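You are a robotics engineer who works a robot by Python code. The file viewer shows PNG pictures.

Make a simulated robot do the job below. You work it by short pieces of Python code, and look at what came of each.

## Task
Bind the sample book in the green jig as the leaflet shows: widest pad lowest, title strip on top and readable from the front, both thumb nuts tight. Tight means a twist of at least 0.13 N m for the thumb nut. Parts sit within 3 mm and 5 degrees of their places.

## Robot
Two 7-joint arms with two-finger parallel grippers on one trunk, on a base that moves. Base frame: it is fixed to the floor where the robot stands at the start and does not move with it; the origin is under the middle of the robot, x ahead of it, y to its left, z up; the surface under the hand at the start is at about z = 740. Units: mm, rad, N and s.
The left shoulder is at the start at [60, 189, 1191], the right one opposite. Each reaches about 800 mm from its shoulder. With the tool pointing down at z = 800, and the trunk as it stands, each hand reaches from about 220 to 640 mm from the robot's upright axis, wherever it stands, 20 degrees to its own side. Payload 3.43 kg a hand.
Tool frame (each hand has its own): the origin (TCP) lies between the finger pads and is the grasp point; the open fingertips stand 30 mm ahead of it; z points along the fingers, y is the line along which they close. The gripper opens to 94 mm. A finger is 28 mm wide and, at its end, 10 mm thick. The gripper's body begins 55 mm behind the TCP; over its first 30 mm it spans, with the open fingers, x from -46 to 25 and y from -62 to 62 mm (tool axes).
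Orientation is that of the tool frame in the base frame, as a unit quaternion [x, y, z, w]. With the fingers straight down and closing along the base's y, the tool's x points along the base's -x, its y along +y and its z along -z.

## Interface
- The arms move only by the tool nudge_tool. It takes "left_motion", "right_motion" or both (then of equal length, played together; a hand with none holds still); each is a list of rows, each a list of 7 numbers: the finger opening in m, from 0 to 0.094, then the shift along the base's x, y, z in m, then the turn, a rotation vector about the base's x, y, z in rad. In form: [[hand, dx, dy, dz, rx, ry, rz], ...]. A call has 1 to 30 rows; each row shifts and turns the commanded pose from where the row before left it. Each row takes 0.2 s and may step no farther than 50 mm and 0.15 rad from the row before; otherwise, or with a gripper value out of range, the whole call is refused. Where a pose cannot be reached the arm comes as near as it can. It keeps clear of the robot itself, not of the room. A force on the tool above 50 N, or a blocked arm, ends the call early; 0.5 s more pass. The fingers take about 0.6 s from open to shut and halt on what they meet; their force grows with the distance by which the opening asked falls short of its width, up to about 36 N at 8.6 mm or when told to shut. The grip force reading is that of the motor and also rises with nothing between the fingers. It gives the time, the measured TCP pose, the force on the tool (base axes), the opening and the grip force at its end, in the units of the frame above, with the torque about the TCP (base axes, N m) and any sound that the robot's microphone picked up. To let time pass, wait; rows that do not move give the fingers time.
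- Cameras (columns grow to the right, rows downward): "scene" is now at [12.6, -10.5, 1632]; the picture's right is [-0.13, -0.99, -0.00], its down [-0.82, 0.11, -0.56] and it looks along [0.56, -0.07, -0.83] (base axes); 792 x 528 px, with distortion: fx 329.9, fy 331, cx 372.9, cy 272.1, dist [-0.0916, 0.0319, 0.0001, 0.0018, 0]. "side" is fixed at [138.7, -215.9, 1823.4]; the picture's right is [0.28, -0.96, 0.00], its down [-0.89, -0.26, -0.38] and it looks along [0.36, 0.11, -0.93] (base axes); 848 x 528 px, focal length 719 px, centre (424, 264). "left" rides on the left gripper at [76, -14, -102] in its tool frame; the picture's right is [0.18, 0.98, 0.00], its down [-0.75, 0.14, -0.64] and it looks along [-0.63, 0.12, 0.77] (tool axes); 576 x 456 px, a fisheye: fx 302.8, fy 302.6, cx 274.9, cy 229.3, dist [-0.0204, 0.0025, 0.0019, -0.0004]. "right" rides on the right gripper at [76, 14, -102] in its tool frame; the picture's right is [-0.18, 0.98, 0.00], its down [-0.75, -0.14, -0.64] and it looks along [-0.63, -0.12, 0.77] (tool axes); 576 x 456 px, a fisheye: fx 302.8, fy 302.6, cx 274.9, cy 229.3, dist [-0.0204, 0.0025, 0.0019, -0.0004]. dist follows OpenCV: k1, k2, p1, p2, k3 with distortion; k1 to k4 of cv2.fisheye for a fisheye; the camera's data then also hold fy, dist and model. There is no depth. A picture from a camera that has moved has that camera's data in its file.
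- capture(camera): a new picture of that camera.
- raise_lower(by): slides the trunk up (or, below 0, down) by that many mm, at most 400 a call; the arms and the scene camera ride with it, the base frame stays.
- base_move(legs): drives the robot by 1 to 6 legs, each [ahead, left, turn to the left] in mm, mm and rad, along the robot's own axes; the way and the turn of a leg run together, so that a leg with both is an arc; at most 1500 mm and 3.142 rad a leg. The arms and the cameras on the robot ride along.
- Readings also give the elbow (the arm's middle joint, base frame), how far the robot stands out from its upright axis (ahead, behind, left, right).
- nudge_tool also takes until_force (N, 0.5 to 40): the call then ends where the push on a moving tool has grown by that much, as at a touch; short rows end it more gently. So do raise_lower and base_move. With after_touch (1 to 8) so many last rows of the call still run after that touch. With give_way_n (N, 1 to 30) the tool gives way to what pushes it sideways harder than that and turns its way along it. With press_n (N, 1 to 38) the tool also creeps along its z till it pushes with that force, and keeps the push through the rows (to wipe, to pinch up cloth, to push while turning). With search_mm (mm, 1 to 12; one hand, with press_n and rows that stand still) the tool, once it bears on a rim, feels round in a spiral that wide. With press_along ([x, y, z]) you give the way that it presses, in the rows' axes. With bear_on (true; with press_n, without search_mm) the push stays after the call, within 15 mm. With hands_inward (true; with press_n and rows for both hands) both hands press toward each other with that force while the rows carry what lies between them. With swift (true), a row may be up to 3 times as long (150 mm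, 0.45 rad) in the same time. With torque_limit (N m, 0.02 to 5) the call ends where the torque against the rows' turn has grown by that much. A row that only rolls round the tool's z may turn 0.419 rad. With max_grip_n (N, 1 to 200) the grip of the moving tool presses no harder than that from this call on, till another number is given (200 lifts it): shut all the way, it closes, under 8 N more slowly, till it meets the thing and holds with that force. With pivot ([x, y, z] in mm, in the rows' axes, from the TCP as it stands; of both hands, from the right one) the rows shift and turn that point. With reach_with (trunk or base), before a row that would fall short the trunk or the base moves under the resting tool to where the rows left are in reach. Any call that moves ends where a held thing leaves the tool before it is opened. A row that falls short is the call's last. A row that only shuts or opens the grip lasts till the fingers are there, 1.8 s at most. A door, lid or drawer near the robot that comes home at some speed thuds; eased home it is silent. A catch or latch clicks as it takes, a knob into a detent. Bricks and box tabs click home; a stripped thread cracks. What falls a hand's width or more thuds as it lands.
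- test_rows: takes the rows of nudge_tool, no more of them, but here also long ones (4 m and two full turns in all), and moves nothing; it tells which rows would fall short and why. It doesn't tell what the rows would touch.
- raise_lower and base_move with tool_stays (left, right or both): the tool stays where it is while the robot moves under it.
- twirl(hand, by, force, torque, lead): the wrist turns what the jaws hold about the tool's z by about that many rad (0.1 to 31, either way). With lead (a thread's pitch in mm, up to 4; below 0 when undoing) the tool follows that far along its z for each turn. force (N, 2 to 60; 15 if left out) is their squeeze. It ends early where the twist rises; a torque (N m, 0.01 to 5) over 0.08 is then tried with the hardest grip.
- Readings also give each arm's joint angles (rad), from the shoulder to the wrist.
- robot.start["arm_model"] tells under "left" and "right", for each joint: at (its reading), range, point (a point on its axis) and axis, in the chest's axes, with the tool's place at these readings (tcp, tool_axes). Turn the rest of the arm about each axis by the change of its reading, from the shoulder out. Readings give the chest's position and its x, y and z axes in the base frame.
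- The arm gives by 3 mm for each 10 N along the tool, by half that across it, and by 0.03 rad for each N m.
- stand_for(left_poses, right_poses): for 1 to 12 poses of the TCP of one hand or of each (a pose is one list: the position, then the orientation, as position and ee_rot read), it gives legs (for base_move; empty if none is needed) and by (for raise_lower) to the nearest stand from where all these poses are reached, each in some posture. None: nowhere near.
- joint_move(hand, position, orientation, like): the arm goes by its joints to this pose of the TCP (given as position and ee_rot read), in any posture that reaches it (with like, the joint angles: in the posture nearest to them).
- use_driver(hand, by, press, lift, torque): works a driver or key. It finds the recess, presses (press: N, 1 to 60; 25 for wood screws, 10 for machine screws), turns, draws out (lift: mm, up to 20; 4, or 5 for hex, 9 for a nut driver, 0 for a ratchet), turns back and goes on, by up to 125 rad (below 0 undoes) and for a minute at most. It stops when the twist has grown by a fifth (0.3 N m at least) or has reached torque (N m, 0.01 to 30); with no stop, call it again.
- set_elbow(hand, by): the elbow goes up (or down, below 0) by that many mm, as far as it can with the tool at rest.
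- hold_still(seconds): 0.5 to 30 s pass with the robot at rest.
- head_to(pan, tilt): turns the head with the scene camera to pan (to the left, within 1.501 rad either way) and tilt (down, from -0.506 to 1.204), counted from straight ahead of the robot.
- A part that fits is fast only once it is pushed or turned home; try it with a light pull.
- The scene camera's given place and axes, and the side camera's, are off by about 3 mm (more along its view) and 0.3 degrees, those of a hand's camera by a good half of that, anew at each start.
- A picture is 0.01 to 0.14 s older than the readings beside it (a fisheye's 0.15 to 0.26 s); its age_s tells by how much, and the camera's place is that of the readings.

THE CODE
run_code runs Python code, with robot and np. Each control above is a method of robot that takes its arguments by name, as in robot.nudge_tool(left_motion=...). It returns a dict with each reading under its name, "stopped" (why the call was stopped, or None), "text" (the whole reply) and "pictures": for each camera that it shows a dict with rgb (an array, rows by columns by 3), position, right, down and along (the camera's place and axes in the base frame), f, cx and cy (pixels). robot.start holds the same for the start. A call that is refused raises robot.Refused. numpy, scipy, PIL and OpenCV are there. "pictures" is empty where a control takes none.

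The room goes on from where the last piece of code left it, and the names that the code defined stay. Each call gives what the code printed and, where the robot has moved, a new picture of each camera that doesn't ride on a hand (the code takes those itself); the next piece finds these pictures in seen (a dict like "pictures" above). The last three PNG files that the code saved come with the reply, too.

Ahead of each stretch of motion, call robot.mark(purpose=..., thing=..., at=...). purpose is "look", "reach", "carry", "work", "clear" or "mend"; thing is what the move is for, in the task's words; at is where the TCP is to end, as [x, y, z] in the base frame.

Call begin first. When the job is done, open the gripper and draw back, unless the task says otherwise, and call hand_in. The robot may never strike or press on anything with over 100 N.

Request:
begin()

```text
The code runs in /workdir/runs/start0.
time: 0.0
left_position: [430.5, 140.1, 1053.5]
left_ee_rot: [0.0, 1.0, 0.001, -0.001]
left_contact_force: [-0.3, 0.3, 1.0]
left_torque: [0.0, 0.02, 0.04]
left_width: 94.0
left_grasp_force: 0.1
left_joint angles: [-0.129, 0.318, 0.337, 1.801, 0.0, 0.688, 0.129]
left_elbow: [231.8, 164.6, 1445.9]
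right_position: [284.7, -467.2, 1035.6]
right_ee_rot: [0.0, 1.0, 0.0, -0.001]
right_contact_force: [-0.4, -0.9, -0.2]
right_torque: [0.02, 0.01, -0.03]
right_width: 93.9
right_grasp_force: 0.0
right_joint angles: [0.894, 0.243, 0.489, 1.78, 0.0, 0.63, -0.894]
right_elbow: [167.3, -322.8, 1440.9]
trunk travel left (down, up): [-763.0, 227.0]
robot x, y, heading: [-2.9, -1.7, -0.0]
stands out: [477.0, 254.0, 261.0, 530.0]
chest position: [2.0, -0.8, 1190.9]
chest axes: [[1.0, 0.0, -0.0012], [0.0, 1.0, 0.0009], [0.0012, -0.0009, 1.0]]
head pan, tilt: [-0.127, 0.974]
at 0 s; pictures: scene, side
```

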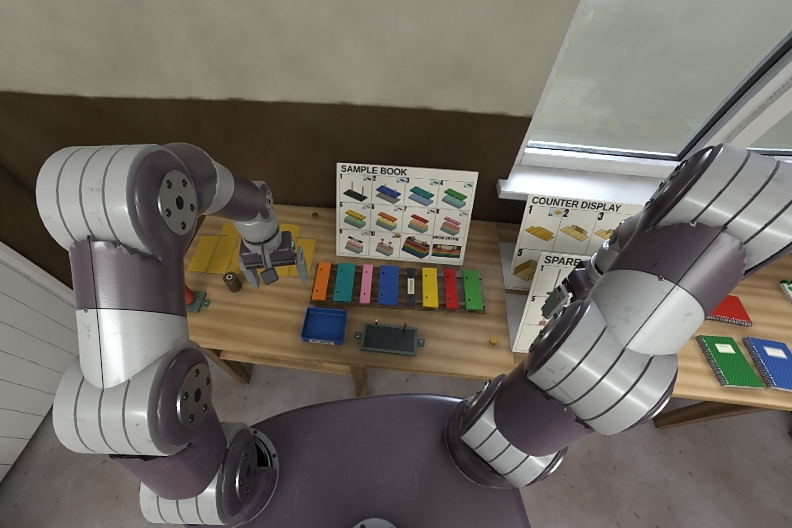

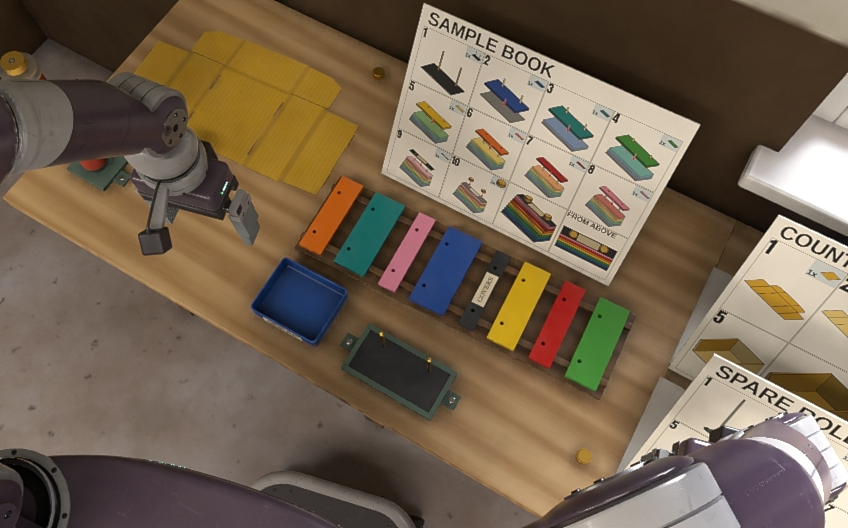

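```python
from PIL import Image
import cv2, json
print(robot.start.keys())
P=robot.start['pictures']
for k,v in P.items():
    print(k,{a:(b if a!='rgb' else b.shape) for a,b in v.items()})
print(robot.start['arm_model'])
def crop(p,box,s,name):
    im=Image.fromarray(p['rgb'] if isinstance(p,dict) else p).crop(box)
    im=im.resize((int(im.width*s),int(im.height*s)),Image.LANCZOS); im.save(name)
crop(P['side'],(370,0,710,290),4,'a.png')
crop(P['side'],(240,160,650,480),3.5,'b.png')
crop(P['scene'],(290,150,520,370),5,'c.png')
```

```text
dict_keys(['stopped', 'text', 'time', 'left_position', 'left_ee_rot', 'left_contact_force', 'left_torque', 'left_width', 'left_grasp_force', 'left_joint angles', 'left_elbow', 'right_position', 'right_ee_rot', 'right_contact_force', 'right_torque', 'right_width', 'right_grasp_force', 'right_joint angles', 'right_elbow', 'trunk travel left (down, up)', 'robot x, y, heading', 'stands out', 'chest position', 'chest axes', 'head pan, tilt', 'pictures', 'arm_model'])
scene {'position': array([  12.6,  -10.5, 1632. ]), 'right': array([-1.273e-01, -9.919e-01, -8.000e-04]), 'down': array([-0.8208,  0.1057, -0.5613]), 'along': array([ 0.5568, -0.0708, -0.8276]), 'f': 329.9, 'cx': 372.9, 'cy': 272.1, 'fy': 331.0, 'dist': array([-0.0916,  0.0319,  0.0001,  0.0018,  0.    ]), 'model': 'radial', 'age_s': 0.026, 'rgb': (528, 792, 3)}
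right {'position': array([ 209.1, -453.4, 1138.4]), 'right': array([ 1.843e-01,  9.828e-01, -1.000e-04]), 'down': array([ 0.7544, -0.1414,  0.641 ]), 'along': array([ 0.63  , -0.1182, -0.7675]), 'f': 302.8, 'cx': 274.9, 'cy': 229.3, 'fy': 302.6, 'dist': array([-0.0204,  0.0025,  0.0019, -0.0004]), 'model': 'fisheye', 'age_s': 0.237, 'rgb': (456, 576, 3)}
left {'position': array([ 353.9,  125.8, 1155.7]), 'right': array([-1.836e-01,  9.830e-01,  6.000e-04]), 'down': array([0.7545, 0.1405, 0.641 ]), 'along': array([ 0.6301,  0.1182, -0.7675]), 'f': 302.8, 'cx': 274.9, 'cy': 229.3, 'fy': 302.6, 'dist': array([-0.0204,  0.0025,  0.0019, -0.0004]), 'model': 'fisheye', 'age_s': 0.24, 'rgb': (456, 576, 3)}
side {'position': array([ 138.7, -215.9, 1823.4]), 'right': array([ 0.2785, -0.9604,  0.    ]), 'down': array([-0.8888, -0.2578, -0.3791]), 'along': array([ 0.3641,  0.1056, -0.9254]), 'f': 719.4, 'cx': 424.0, 'cy': 264.0, 'age_s': 0.037, 'rgb': (528, 848, 3)}
{'left': {'at': [-0.12828, 0.31678, 0.33632, 1.80118, 0.0, 0.68714, 0.12828], 'range': [[-2.25147, 2.25147], [-0.31416, 2.70526], [-0.45379, 1.65806], [0.03491, 2.56563], [-2.86234, 2.86234], [-2.00713, 0.95993], [-3.00197, 3.00197]], 'point': [[58.7, 189.8, -99.7], [58.6, 189.9, 0.3], [107.5, 183.7, 151.2], [230.3, 167.9, 256.4], [311.4, 157.5, 211.6], [427.3, 142.4, 69.5], [427.4, 142.3, -0.5]], 'axis': [[-0.0012, 0.0009, 1.0], [0.1279, 0.9918, -0.0007], [0.1279, 0.9918, -0.0007], [0.1279, 0.9918, -0.0007], [-0.63, 0.0819, 0.7722], [0.128, 0.9918, -0.0007], [-0.0013, 0.0009, 1.0]], 'slides': [False, False, False, False, False, False, False], 'tcp': [427.6, 142.2, -135.5], 'tool_axes': [[-1.0, 0.0, -0.0013], [0.0, 1.0, -0.0009], [0.0013, -0.0009, -1.0]]}, 'right': {'at': [0.89343, 0.24225, 0.48834, 1.78076, -0.00017, 0.63024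, -0.89361], 'range': [[-2.25147, 2.25147], [-0.31416, 2.70526], [-0.45379, 1.65806], [0.03491, 2.56563], [-2.86234, 2.86234], [-2.00713, 0.95993], [-3.00197, 3.00197]], 'point': [[58.7, -187.8, -99.4], [58.6, -187.7, 0.6], [82.3, -217.3, 154.8], [164.7, -319.9, 250.1], [214.3, -381.5, 200.7], [282.4, -466.1, 52.3], [282.5, -466.2, -17.7]], 'axis': [[0.0012, -0.0009, -1.0], [0.7793, 0.6267, 0.0004], [0.7793, 0.6267, 0.0004], [0.7793, 0.6267, 0.0004], [0.3703, -0.46, -0.807], [0.7792, 0.6268, 0.0003], [0.0011, -0.0009, -1.0]], 'slides': [False, False, False, False, False, False, False], 'tcp': [282.7, -466.3, -152.7], 'tool_axes': [[-1.0, -0.0001, -0.0011], [-0.0001, 1.0, -0.0009], [0.0011, -0.0009, -1.0]]}}
at 0 s; pictures: a.png, b.png, c.png
```

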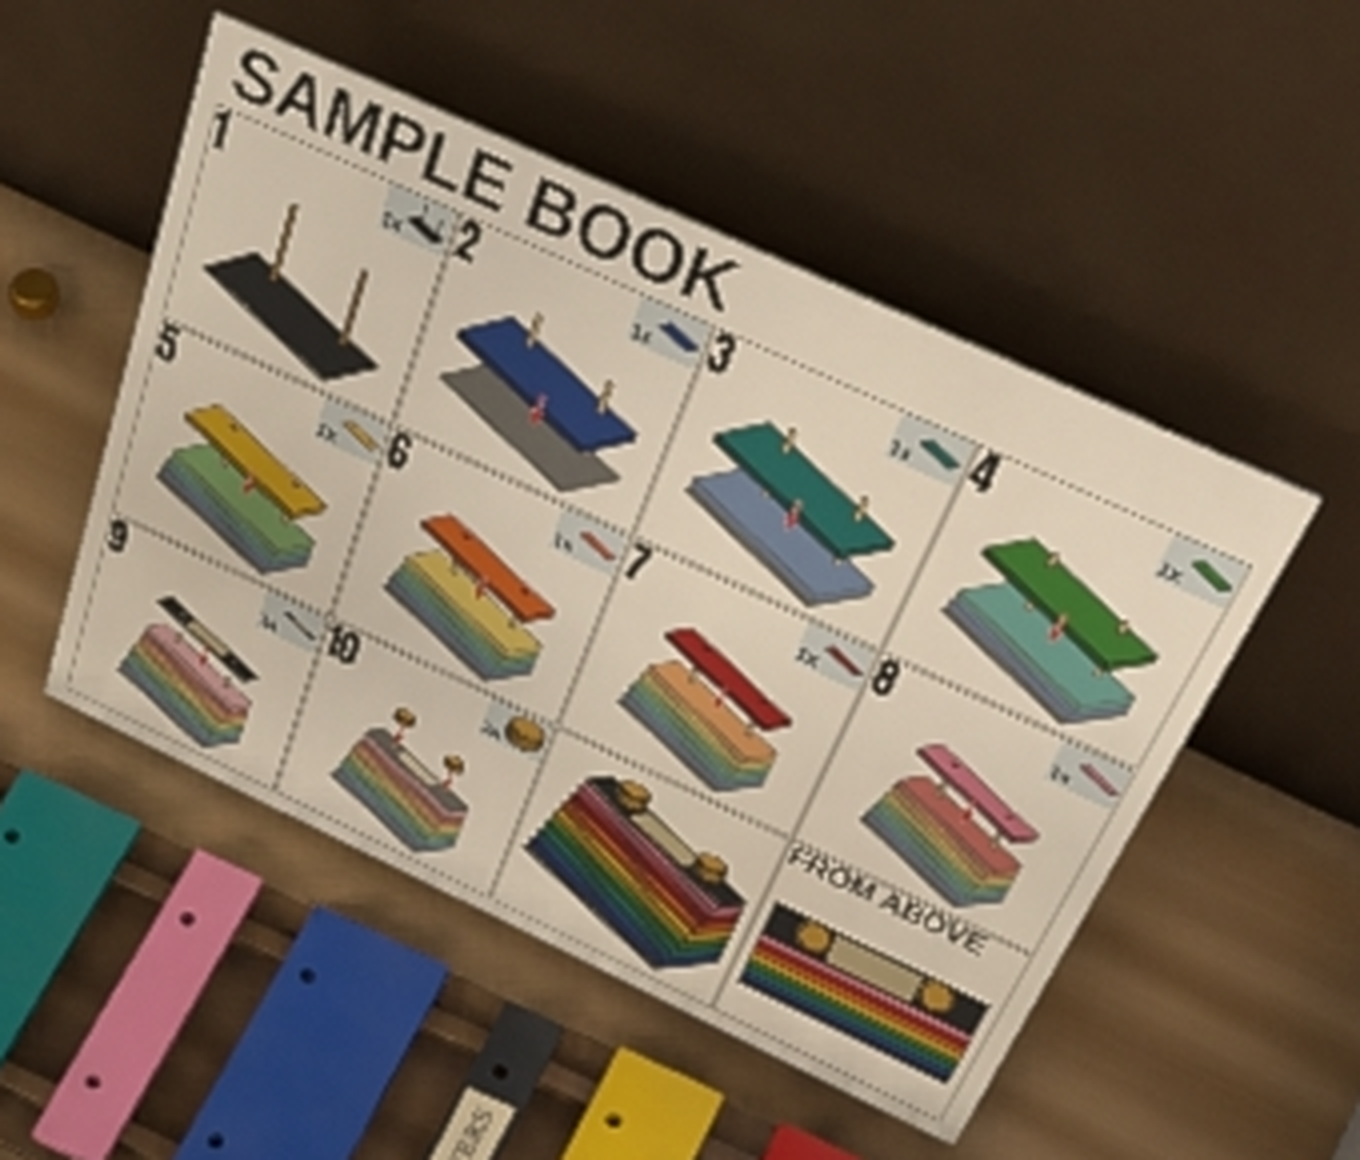

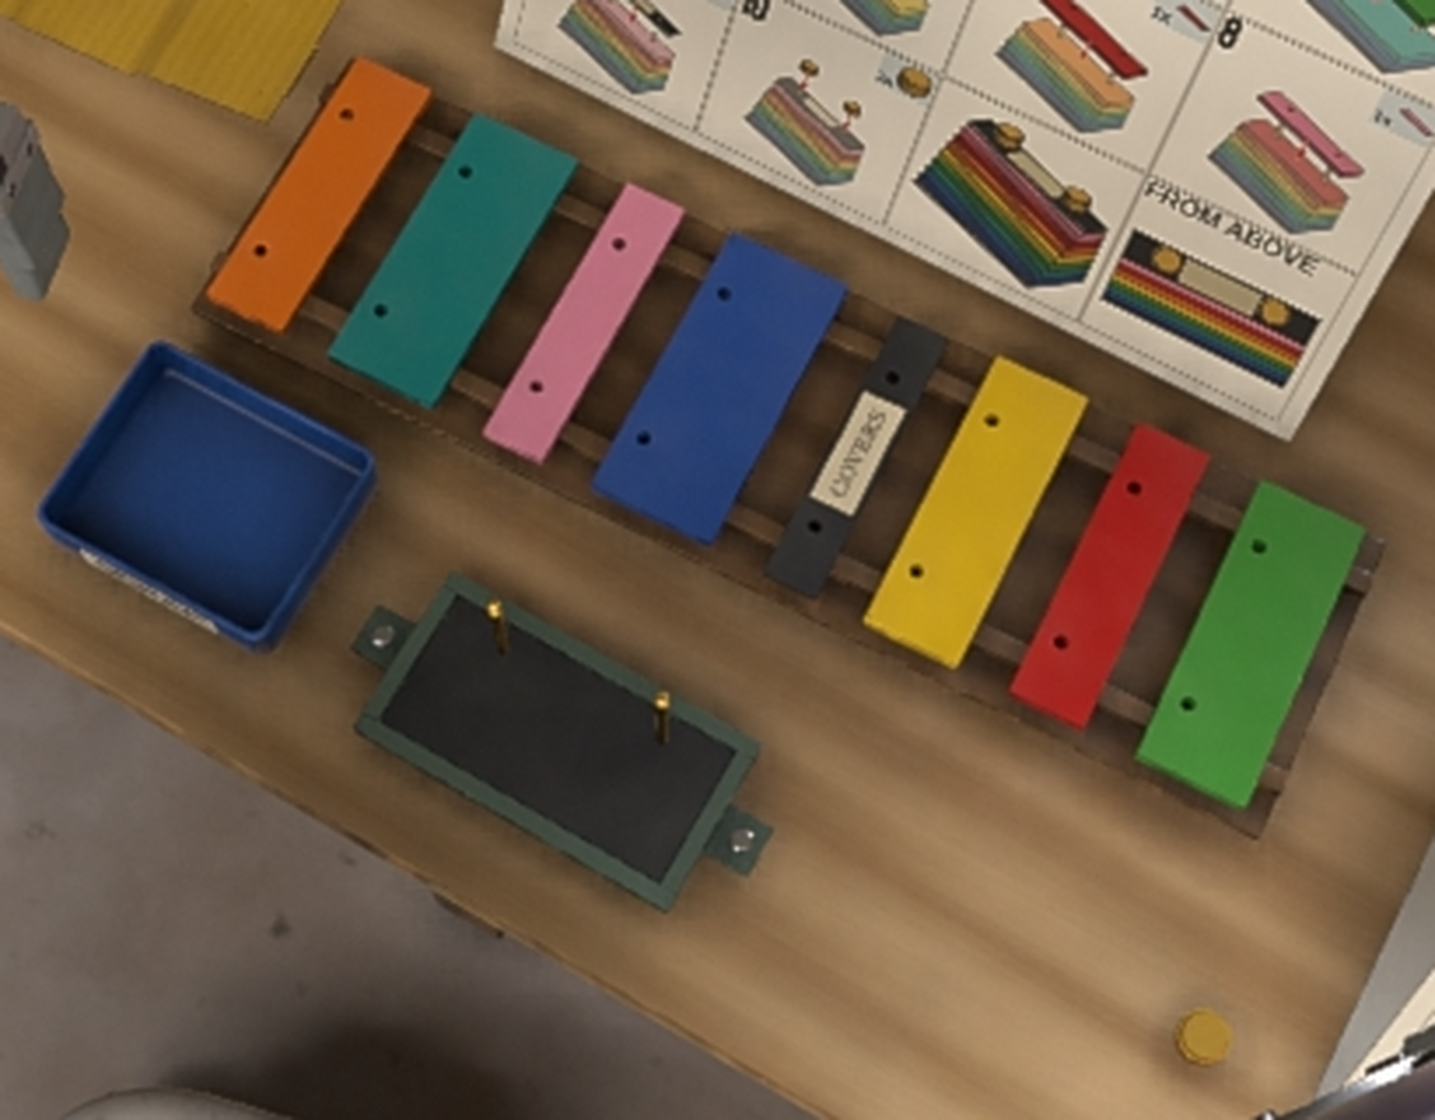

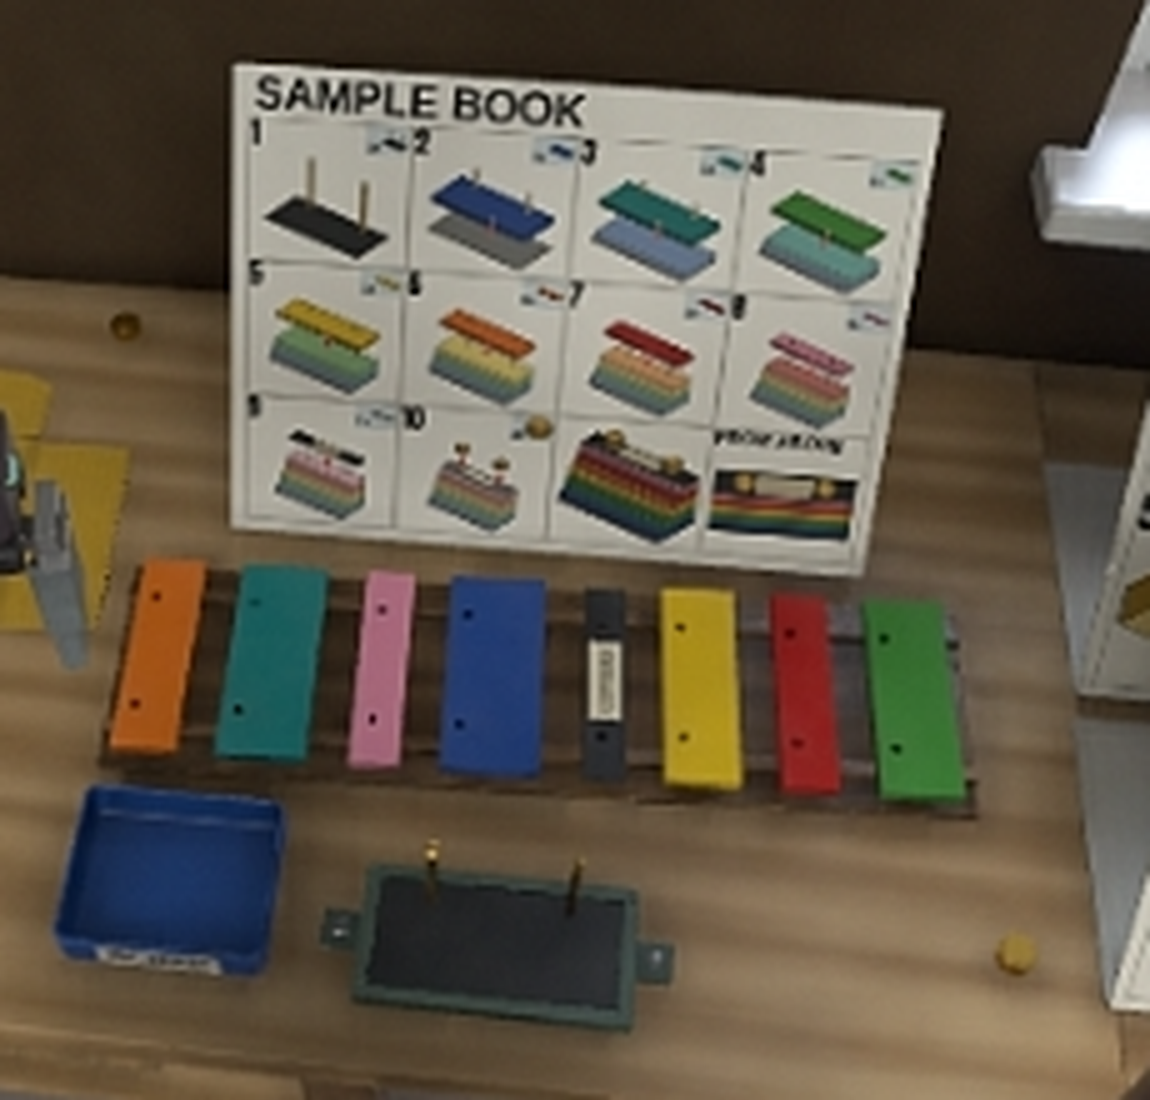

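```python
from scipy.spatial.transform import Rotation as Rot
from scipy.optimize import least_squares
np.set_printoptions(precision=3,suppress=True,linewidth=150)
def camR(p):
    M=np.array([p['right'],p['down'],p['along']],float)
    u,s,vt=np.linalg.svd(M); return u@vt
def camK(p): return np.array([[p['f'],0,p['cx']],[0,p.get('fy',p['f']),p['cy']],[0,0,1.]])
def proj(p,X):
    X=np.atleast_2d(np.array(X,float)); c=(X-p['position'])@camR(p).T
    m=p.get('model')
    if m=='fisheye':
        r=np.hypot(c[:,0],c[:,1]); th=np.arctan2(r,c[:,2]); k=p['dist']
        td=th*(1+k[0]*th**2+k[1]*th**4+k[2]*th**6+k[3]*th**8)
        return np.c_[p['f']*td*c[:,0]/np.maximum(r,1e-9)+p['cx'],p['fy']*td*c[:,1]/np.maximum(r,1e-9)+p['cy']]
    d=np.array(p['dist'],float) if 'dist' in p else np.zeros(5)
    uv,_=cv2.projectPoints(c.reshape(-1,1,3),np.zeros(3),np.zeros(3),camK(p),d); return uv.reshape(-1,2)
def ray(p,uv):
    uv=np.array(uv,float).reshape(-1,1,2); m=p.get('model')
    if m=='fisheye': n=cv2.fisheye.undistortPoints(uv,camK(p),np.array(p['dist'],float))
    else: n=cv2.undistortPointsIter(uv,camK(p),np.array(p['dist'],float) if 'dist' in p else np.zeros(5),None,None,(3,50,1e-9))
    n=n.reshape(-1,2); d=np.c_[n,np.ones(len(n))]@camR(p); return d/np.linalg.norm(d,axis=1)[:,None]
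def onz(p,uv,z):
    d=ray(p,uv); t=(z-p['position'][2])/d[:,2]; return p['position']+d*t[:,None]
def tri(obs):
    A=np.zeros((3,3));b=np.zeros(3)
    for p,uv in obs:
        d=ray(p,uv)[0]; M=np.eye(3)-np.outer(d,d); A+=M; b+=M@p['position']
    X=np.linalg.solve(A,b)
    return X,[np.linalg.norm(np.cross(X-p['position'],ray(p,uv)[0])) for p,uv in obs]
def ortho(p,z,x0,x1,y0,y1,s,name=None):
    # picture up=+x, right=-y
    xs=x1-np.arange(int((x1-x0)*s))/s; ys=y1-np.arange(int((y1-y0)*s))/s
    XX,YY=np.meshgrid(xs,ys,indexing='ij')
    uv=proj(p,np.c_[XX.ravel(),YY.ravel(),np.full(XX.size,z)]).reshape(*XX.shape,2).astype(np.float32)
    im=cv2.remap(p['rgb'],uv[...,0],uv[...,1],cv2.INTER_CUBIC)
    if name: Image.fromarray(im).save(name)
    return im
crop(P['left'],(0,0,576,456),2,'a.png')
crop(P['right'],(0,0,576,456),2,'b.png')
ortho(P['side'],750,250,850,-480,320,1.8,'c.png');
```

```text
at 0 s; pictures: a.png, b.png, c.png
```

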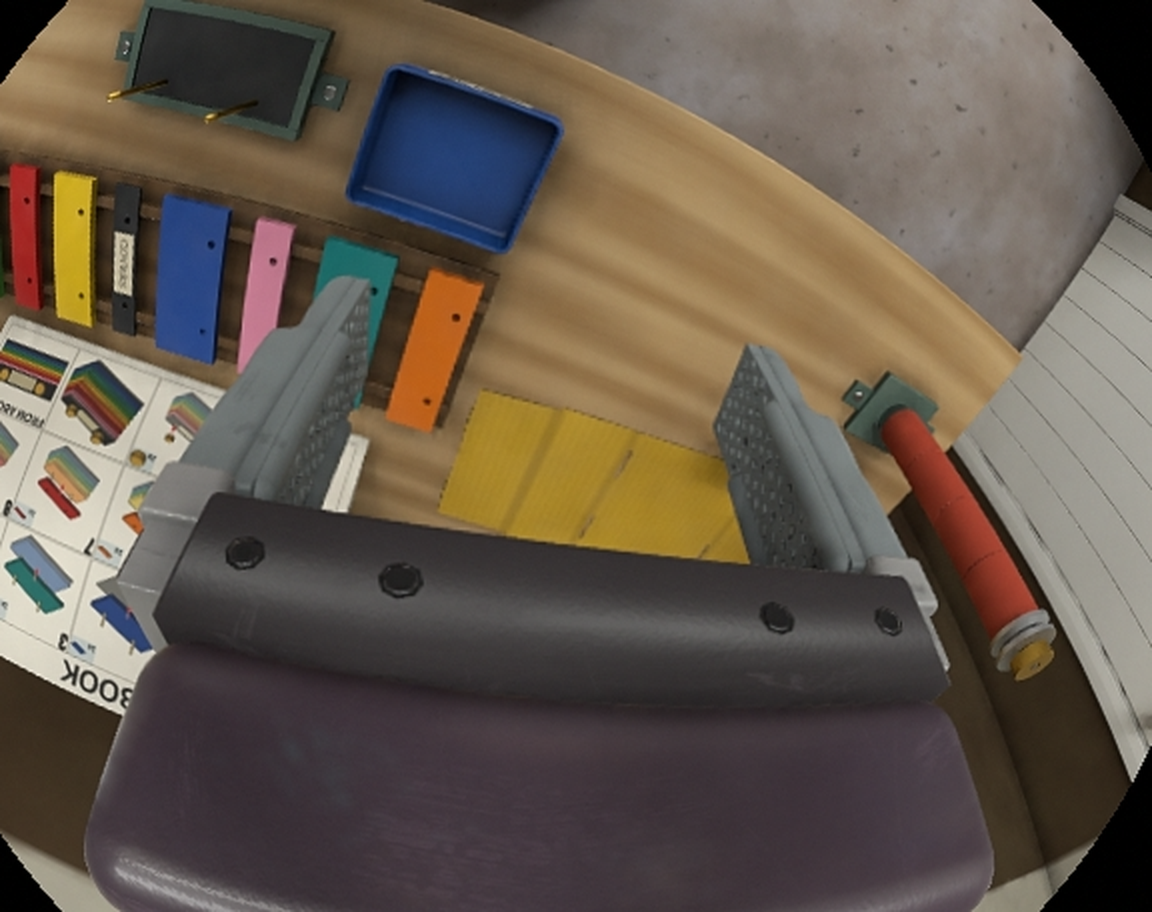

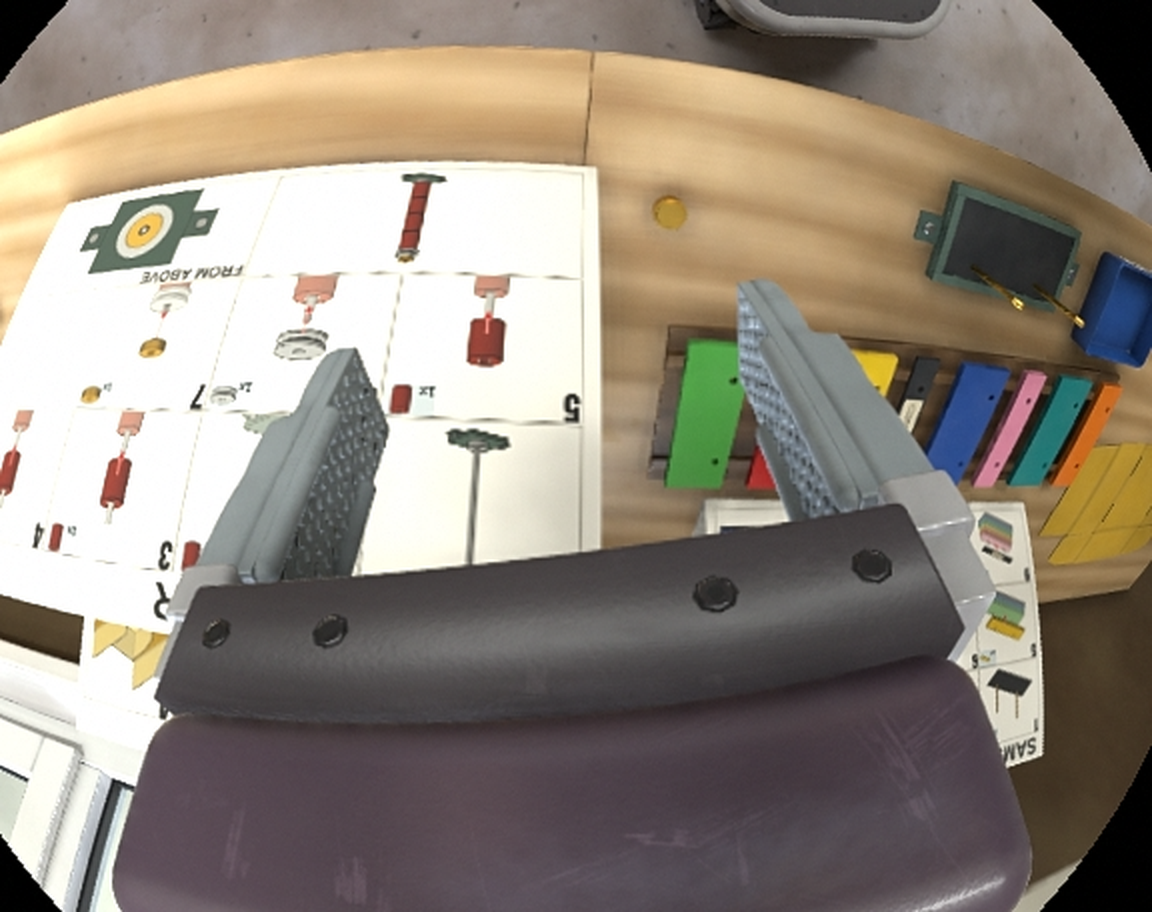

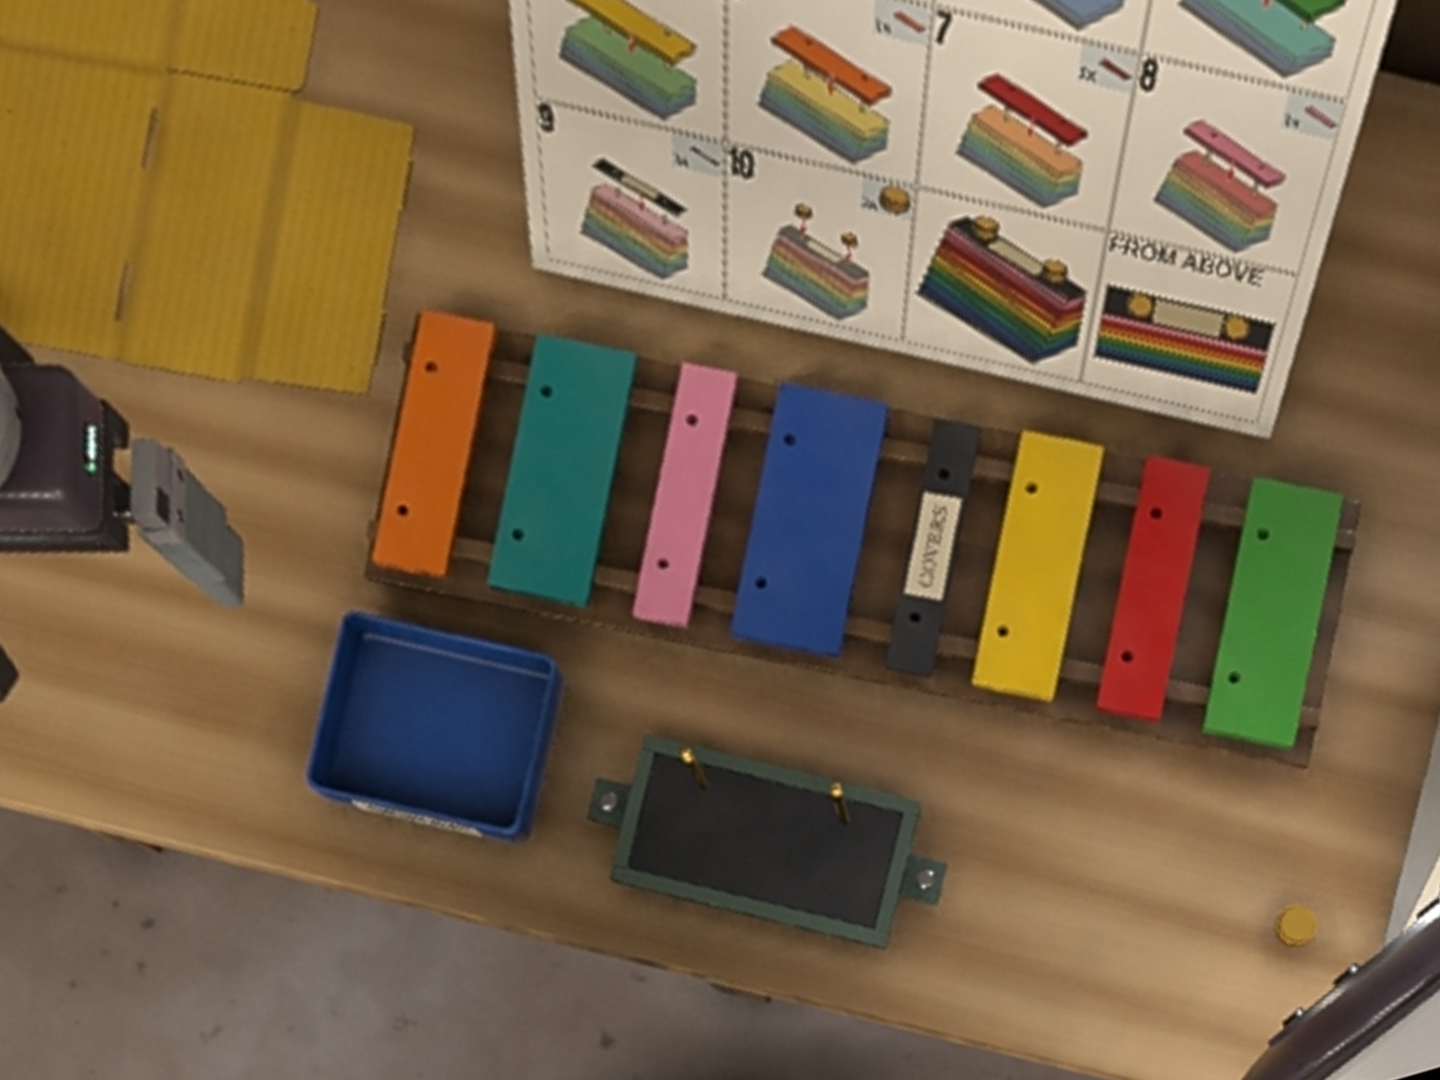

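```python
o={'orange':[(431,367),(402,510)],'teal':[(546,391),(517,534)],'pink':[(692,420),(663,563)],'blue':[(790,439),(761,582)],
'title':[(944,473),(914,617)],'yellow':[(1031,488),(1003,631)],'red':[(1156,513),(1127,656)],'green':[(1263,534),(1234,678)]}
def blob(p,uv,r=4,it=4,search=3):
    g=p['rgb'].astype(float).max(2); u,v=uv
    if search:
        gb=cv2.GaussianBlur(g,(0,0),1.0); u0,v0=int(round(u)),int(round(v))
        w=gb[v0-search:v0+search+1,u0-search:u0+search+1]; j,i=np.unravel_index(w.argmin(),w.shape); u,v=u0-search+i,v0-search+j
    for _ in range(it):
        yy,xx=np.mgrid[-r:r+.01:.25,-r:r+.01:.25]; rr=np.hypot(xx,yy)
        w=cv2.remap(g.astype(np.float32),(xx+u).astype(np.float32),(yy+v).astype(np.float32),cv2.INTER_LINEAR)
        bg=np.median(w[(rr>r*.8)&(rr<=r)]); d=np.clip(bg-w-0.25*(bg-w[rr<r].min()),0,None)*(rr<r)
        u+=(d*xx).sum()/d.sum(); v+=(d*yy).sum()/d.sum()
    return np.array([u,v])
H={}
for k,l in o.items():
    for i,(a,b) in enumerate(l):
        uv=proj(P['side'],[850-b/1.8,320-a/1.8,750])[0]; H[k,i]={'side':blob(P['side'],uv)}
sc={'orange':[(156,597),(135,704)],'teal':[(255,602),(238,709)],'pink':[(382,609),(372,718)],'blue':[(468,614),(459,724)],'title':[(604,624),(602,736)],'yellow':[(680,627),(684,737)],'red':[(790,633),(798,743)],'green':[(884,638),(896,748)]}
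for k,l in sc.items():
    for i,(a,b) in enumerate(l): H[k,i]['scene']=blob(P['scene'],(290+(a+.5)/5-.5,150+(b+.5)/5-.5),r=2.5,search=0)
lf={('orange',0):(427,401),('orange',1):(456,317),('pink',1):(273,261),('blue',0):(202,331),('blue',1):(211,244),('title',0):(124,305),('title',1):(126,220),('yellow',0):(81,295),('yellow',1):(80,212),('red',0):(30,280),('red',1):(27,200)}
for k,(a,b) in lf.items(): H[k]['left']=blob(P['left'],((a+.5)/2-.5,(b+.5)/2-.5),r=3.5,search=0)
rt={('green',0):(716,461),('green',1):(733,380),('blue',1):(993,398),('blue',0):(959,464),('pink',1):(1031,403),('pink',0):(994,466),('teal',1):(1078,408),('teal',0):(1040,466),('orange',1):(1107,411),('orange',0):(1072,466)}
for k,(a,b) in rt.items(): H[k]['right']=blob(P['right'],((a+.5)/2-.5,(b+.5)/2-.5),r=2.5,search=0)
for k,v in H.items():
    X,e=tri([(P[c],uv) for c,uv in v.items()]); print(k,X,np.round(e,1))
def c2(box,s,a,b): return (box[0]+(a+.5)/s-.5,box[1]+(b+.5)/s-.5)
S=lambda a,b:(P['side'],c2((240,160),3.5,a,b)); C=lambda a,b:(P['scene'],c2((290,150),5,a,b)); L=lambda a,b:(P['left'],c2((0,0),2,a,b)); Rr=lambda a,b:(P['right'],c2((0,0),2,a,b))
print('postL top',tri([S(494,608),C(432,848),L(208,119),Rr(1082,324)]))
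print('postR top',tri([S(662,699),C(580,862),L(110,97),Rr(1020,305)]))
print('postL bot',tri([S(504,653),C(434,903),L(256,103),Rr(1036,286)]))
print('postR bot',tri([S(664,741),C(571,914),L(166,82),Rr(973,267)]))
print('nut near',tri([S(1204,1036),C(1016,953),Rr(670,212)]))
print('nut far',tri([(P['side'],c2((370,0),4,34,289)),C(125,323)]))
print('screws',tri([S(382,636),C(340,927),L(330,92)]),tri([S(742,840),C(656,962),L(125,46),Rr(928,228)]))
print('leaflet',tri([(P['side'],c2((370,0),4,216,12)),C(234,64)]),tri([(P['side'],c2((370,0),4,1322,497)),C(943,110)]),tri([(P['side'],c2((370,0),4,46,692)),C(232,527)]),tri([(P['side'],c2((370,0),4,955,1142)),C(862,575)]))
print('base',onz(P['side'],[(255,485),(280,472),(330,478),(400,510),(420,525)],250),onz(P['side'],[(255,485),(280,472),(330,478),(400,510),(420,525)],150))
crop(P['scene'],(150,300,600,450),3,'a.png')
crop(P['side'],(0,330,600,528),2.5,'b.png')
crop(P['right'],(300,0,576,200),5,'c.png')
```

```text
('orange', 0) [638.128  78.825 760.03 ] [3.2 4.2 0.9 1.8]
('orange', 1) [557.932  94.47  763.351] [3.8 5.1 0.9 2.8]
('teal', 0) [625.32   15.946 759.988] [2.9 4.2 1.8]
('teal', 1) [541.378  30.31  772.293] [4.1 6.2 3.2]
('pink', 0) [609.192 -64.232 759.937] [3.2 3.9 1.5]
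('pink', 1) [524.223 -46.853 773.89 ] [6.2 6.3 4.  5.2]
('blue', 0) [ 597.155 -118.     761.362] [3.7 3.6 1.1 1.6]
('blue', 1) [ 519.356 -101.979  759.965] [3.5 4.3 0.4 1.8]
('title', 0) [ 582.288 -203.806  750.938] [3.8 4.7 1.8]
('title', 1) [ 503.579 -188.091  751.539] [2.9 2.9 1.1]
('yellow', 0) [ 573.032 -252.512  755.883] [3.1 3.3 1.3]
('yellow', 1) [ 493.917 -236.754  755.714] [3.3 3.2 1.2]
('red', 0) [ 559.048 -321.04   756.48 ] [3.2 3.1 1.2]
('red', 1) [ 480.179 -304.982  756.223] [3.  3.1 1.1]
('green', 0) [ 546.106 -377.971  760.205] [3.3 3.8 1.7]
('green', 1) [ 466.725 -362.045  761.315] [3.4 3.7 1.6]
postL top (array([410.725, -69.327, 817.584]), [np.float64(2.4110735472205045), np.float64(4.112419995454757), np.float64(1.0314338716921412), np.float64(2.4919787307221286)])
postR top (array([ 391.928, -147.637,  817.064]), [np.float64(2.9021668199887825), np.float64(3.754861229255805), np.float64(0.48565144173025626), np.float64(1.7145645767594104)])
postL bot (array([410.264, -69.545, 750.114]), [np.float64(3.0371177138632244), np.float64(5.915000488601298), np.float64(2.170468672891354), np.float64(3.666134829997797)])
postR bot (array([ 391.933, -147.712,  749.196]), [np.float64(3.39789402786869), np.float64(4.299039362903989), np.float64(1.446141322752999), np.float64(2.9064077352084037)])
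nut near (array([ 333.406, -398.242,  748.63 ]), [np.float64(3.881142158200212), np.float64(3.9610712178412224), np.float64(2.023848441337012)])
nut far (array([920.004,  99.156, 719.4  ]), [np.float64(0.7246624081070121), np.float64(0.7246624081070655)])
screws (array([404.933, -15.741, 736.627]), [np.float64(2.973698885261934), np.float64(3.092310325650442), np.float64(1.3519087635754432)]) (array([ 360.11 , -192.421,  742.22 ]), [np.float64(3.6833111549540782), np.float64(5.112678179318872), np.float64(0.3379839518450093), np.float64(2.447423207463905)])
leaflet (array([866.79 ,  -4.766, 987.497]), [np.float64(0.9580221349390032), np.float64(0.9580221349388488)]) (array([ 765.719, -424.715,  992.331]), [np.float64(1.7916695600291492), np.float64(1.7916695600291612)]) (array([721.06 ,  30.781, 711.654]), [np.float64(1.4225661420182416), np.float64(1.4225661420181035)]) (array([ 617.878, -391.271,  723.029]), [np.float64(2.18739092540341), np.float64(2.187390925403504)])
base [[ 177.398  164.719  250.   ]
 [ 216.784  123.58   250.   ]
 [ 234.653   18.119  250.   ]
 [ 214.582 -142.095  250.   ]
 [ 198.05  -190.124  250.   ]] [[ 179.857  188.91   150.   ]
 [ 221.747  145.156  150.   ]
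 [ 240.752   32.992  150.   ]
 [ 219.405 -137.404  150.   ]
 [ 201.822 -188.486  150.   ]]
at 0 s; pictures: a.png, b.png, c.png
```

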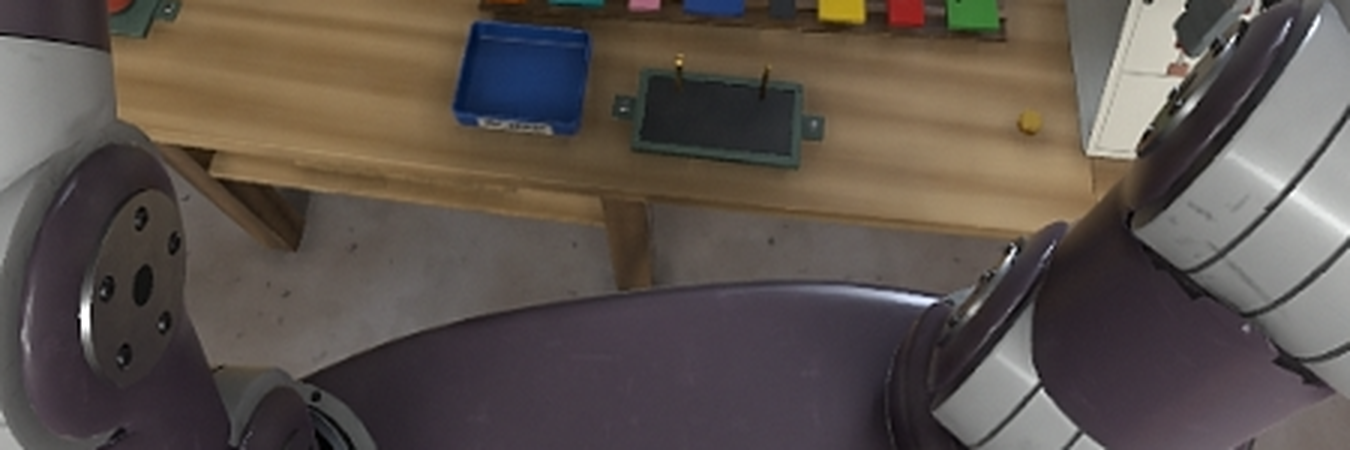

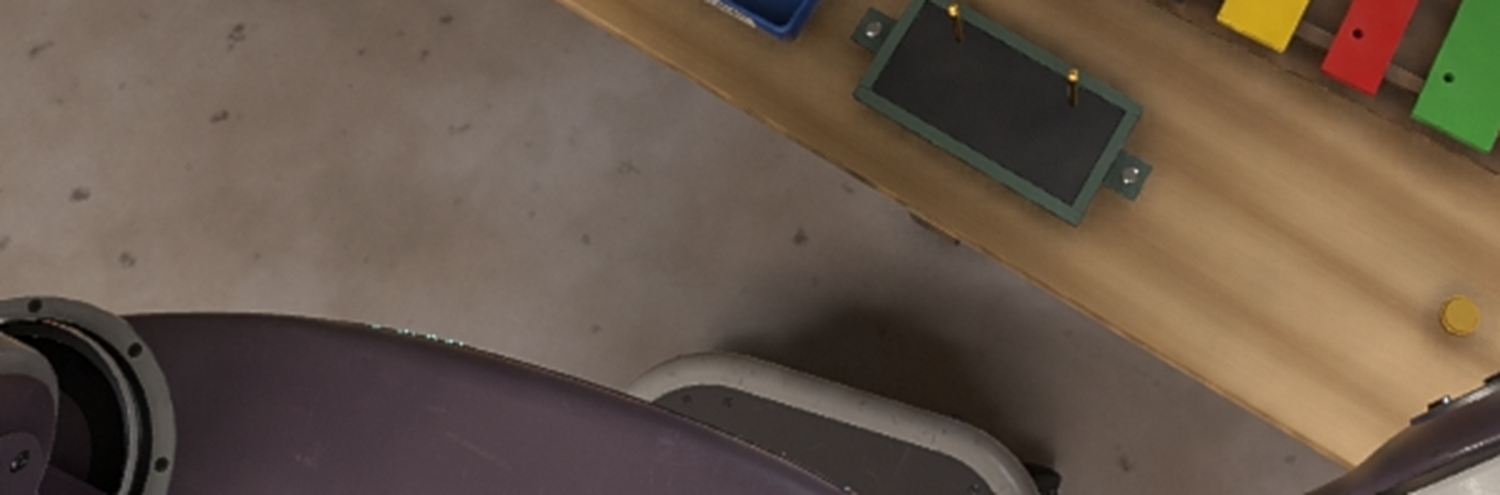

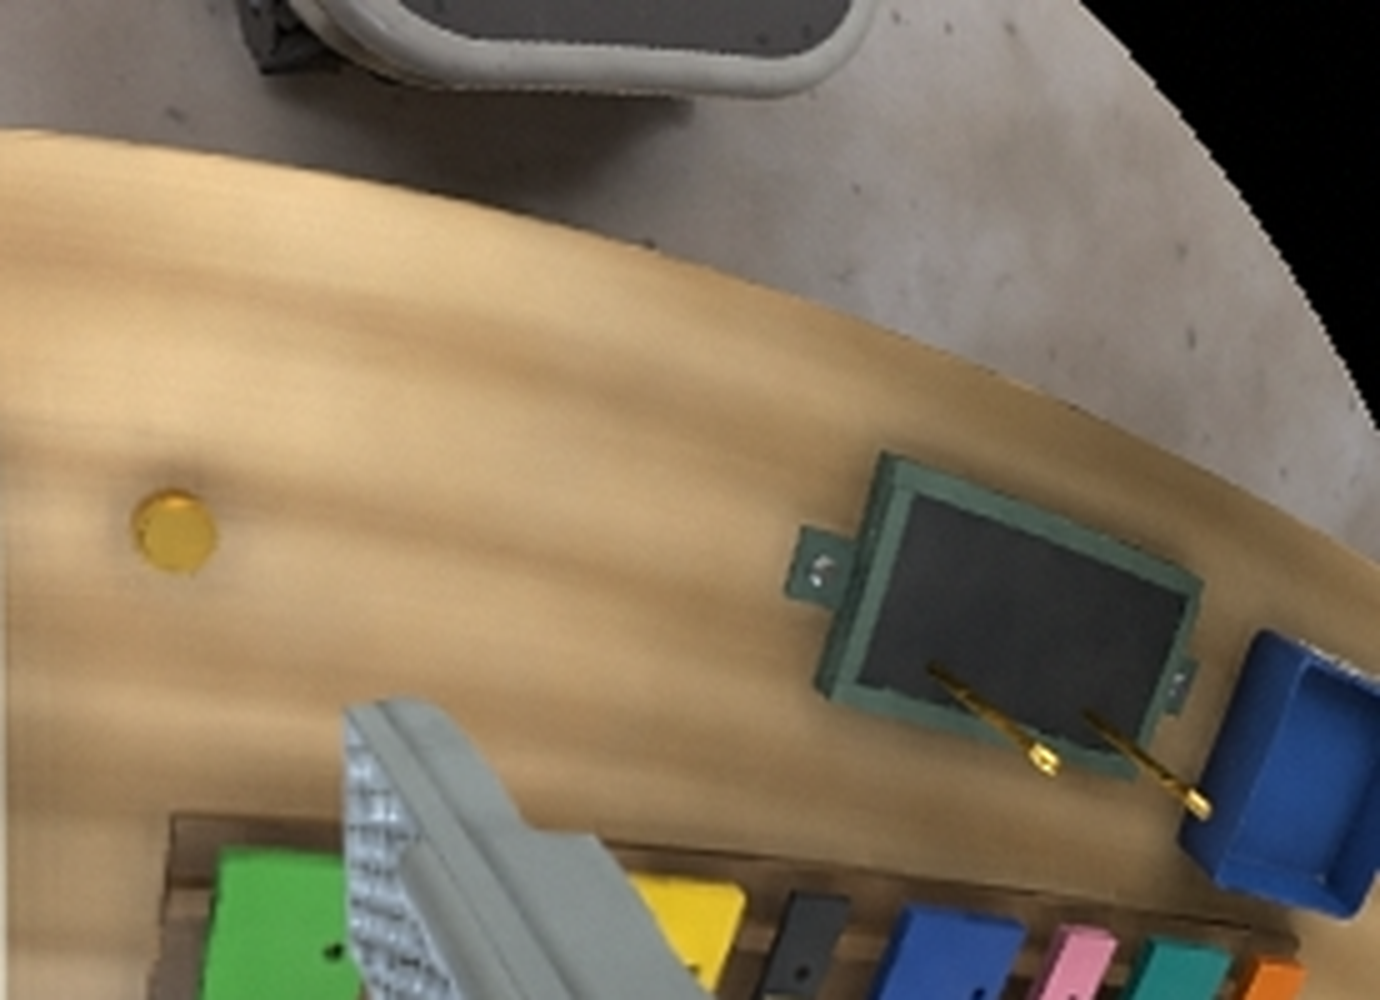

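```python
def Q(yaw,pitch=0):
    # yaw about base z (deg), pitch: fingers lean forward (deg)
    return (Rot.from_euler('z',yaw,degrees=True)*Rot.from_euler('y',-pitch,degrees=True)*Rot.from_quat([0,1,0,0]))
for pitch in (0,15,30,45,60):
    q=Q(-12,pitch); pos=np.array([895,92,745])-q.apply([0,0,24])
    r=robot.stand_for(left_poses=[list(pos)+list(q.as_quat())]); print(pitch,r['text'])
poses=[[600,80,785]+list(Q(-11.4).as_quat()),[600,80,860]+list(Q(-11.4).as_quat()),[505,-380,785]+list(Q(-11.4).as_quat()),[385,-110,780]+list(Q(-103).as_quat()),[400,-110,870]+list(Q(-103).as_quat())]
print(robot.stand_for(right_poses=poses)['text'])
print(robot.stand_for(right_poses=[[582,8,785]+list(Q(-11.4).as_quat())]+poses[2:])['text'])
print(robot.stand_for(left_poses=poses[:2]+poses[3:])['text'])
print('table edge',onz(P['side'],[(5,200),(240,340),(400,432),(520,503),(170,8),(300,25),(690,195)],735))
print('floor things',onz(P['side'],[(382,426),(366,417)],0),onz(P['scene'],[(248,383),(361,395)],0),onz(P['scene'],[(222,358),(350,373),(358,367)],450))
crop(P['side'],(350,45,410,105),14,'a.png')
crop(P['side'],(245,290,325,355),14,'b.png')
crop(P['scene'],(0,180,400,528),3,'c.png')
```

```text
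0 legs: [[300.0, 300.0, 0.0], [0.0, 0.0, -1.047]]
by: -200.0
15 legs: [[225.0, 225.0, 0.0], [0.0, 0.0, -1.047]]
by: -100.0
30 legs: [[225.0, -225.0, 0.0], [0.0, 0.0, -0.524]]
by: -100.0
45 legs: [[150.0, 75.0, 0.0], [0.0, 0.0, -0.524]]
by: -200.0
60 legs: [[150.0, 75.0, 0.0], [0.0, 0.0, -0.262]]
by: -200.0
legs: [[75.0, 75.0, 0.0], [0.0, 0.0, 0.262]]
by: -100.0
legs: [[75.0, 75.0, 0.0]]
by: -100.0
legs: [[75.0, -75.0, 0.0]]
by: -100.0
table edge [[ 481.604  623.794  735.   ]
 [ 362.993  149.378  735.   ]
 [ 296.762 -132.775  735.   ]
 [ 248.43  -327.927  735.   ]
 [ 940.053  522.68   735.   ]
 [ 971.009  269.821  735.   ]
 [ 814.892 -491.136  735.   ]]
floor things [[405.129 -28.975   0.   ]
 [415.309  16.468   0.   ]] [[531.987 550.486   0.   ]
 [409.975  -1.938   0.   ]] [[494.281 502.045 450.   ]
 [382.823  26.588 450.   ]
 [401.298  -4.463 450.   ]]
at 0 s; pictures: scene, side, a.png, b.png, c.png
```

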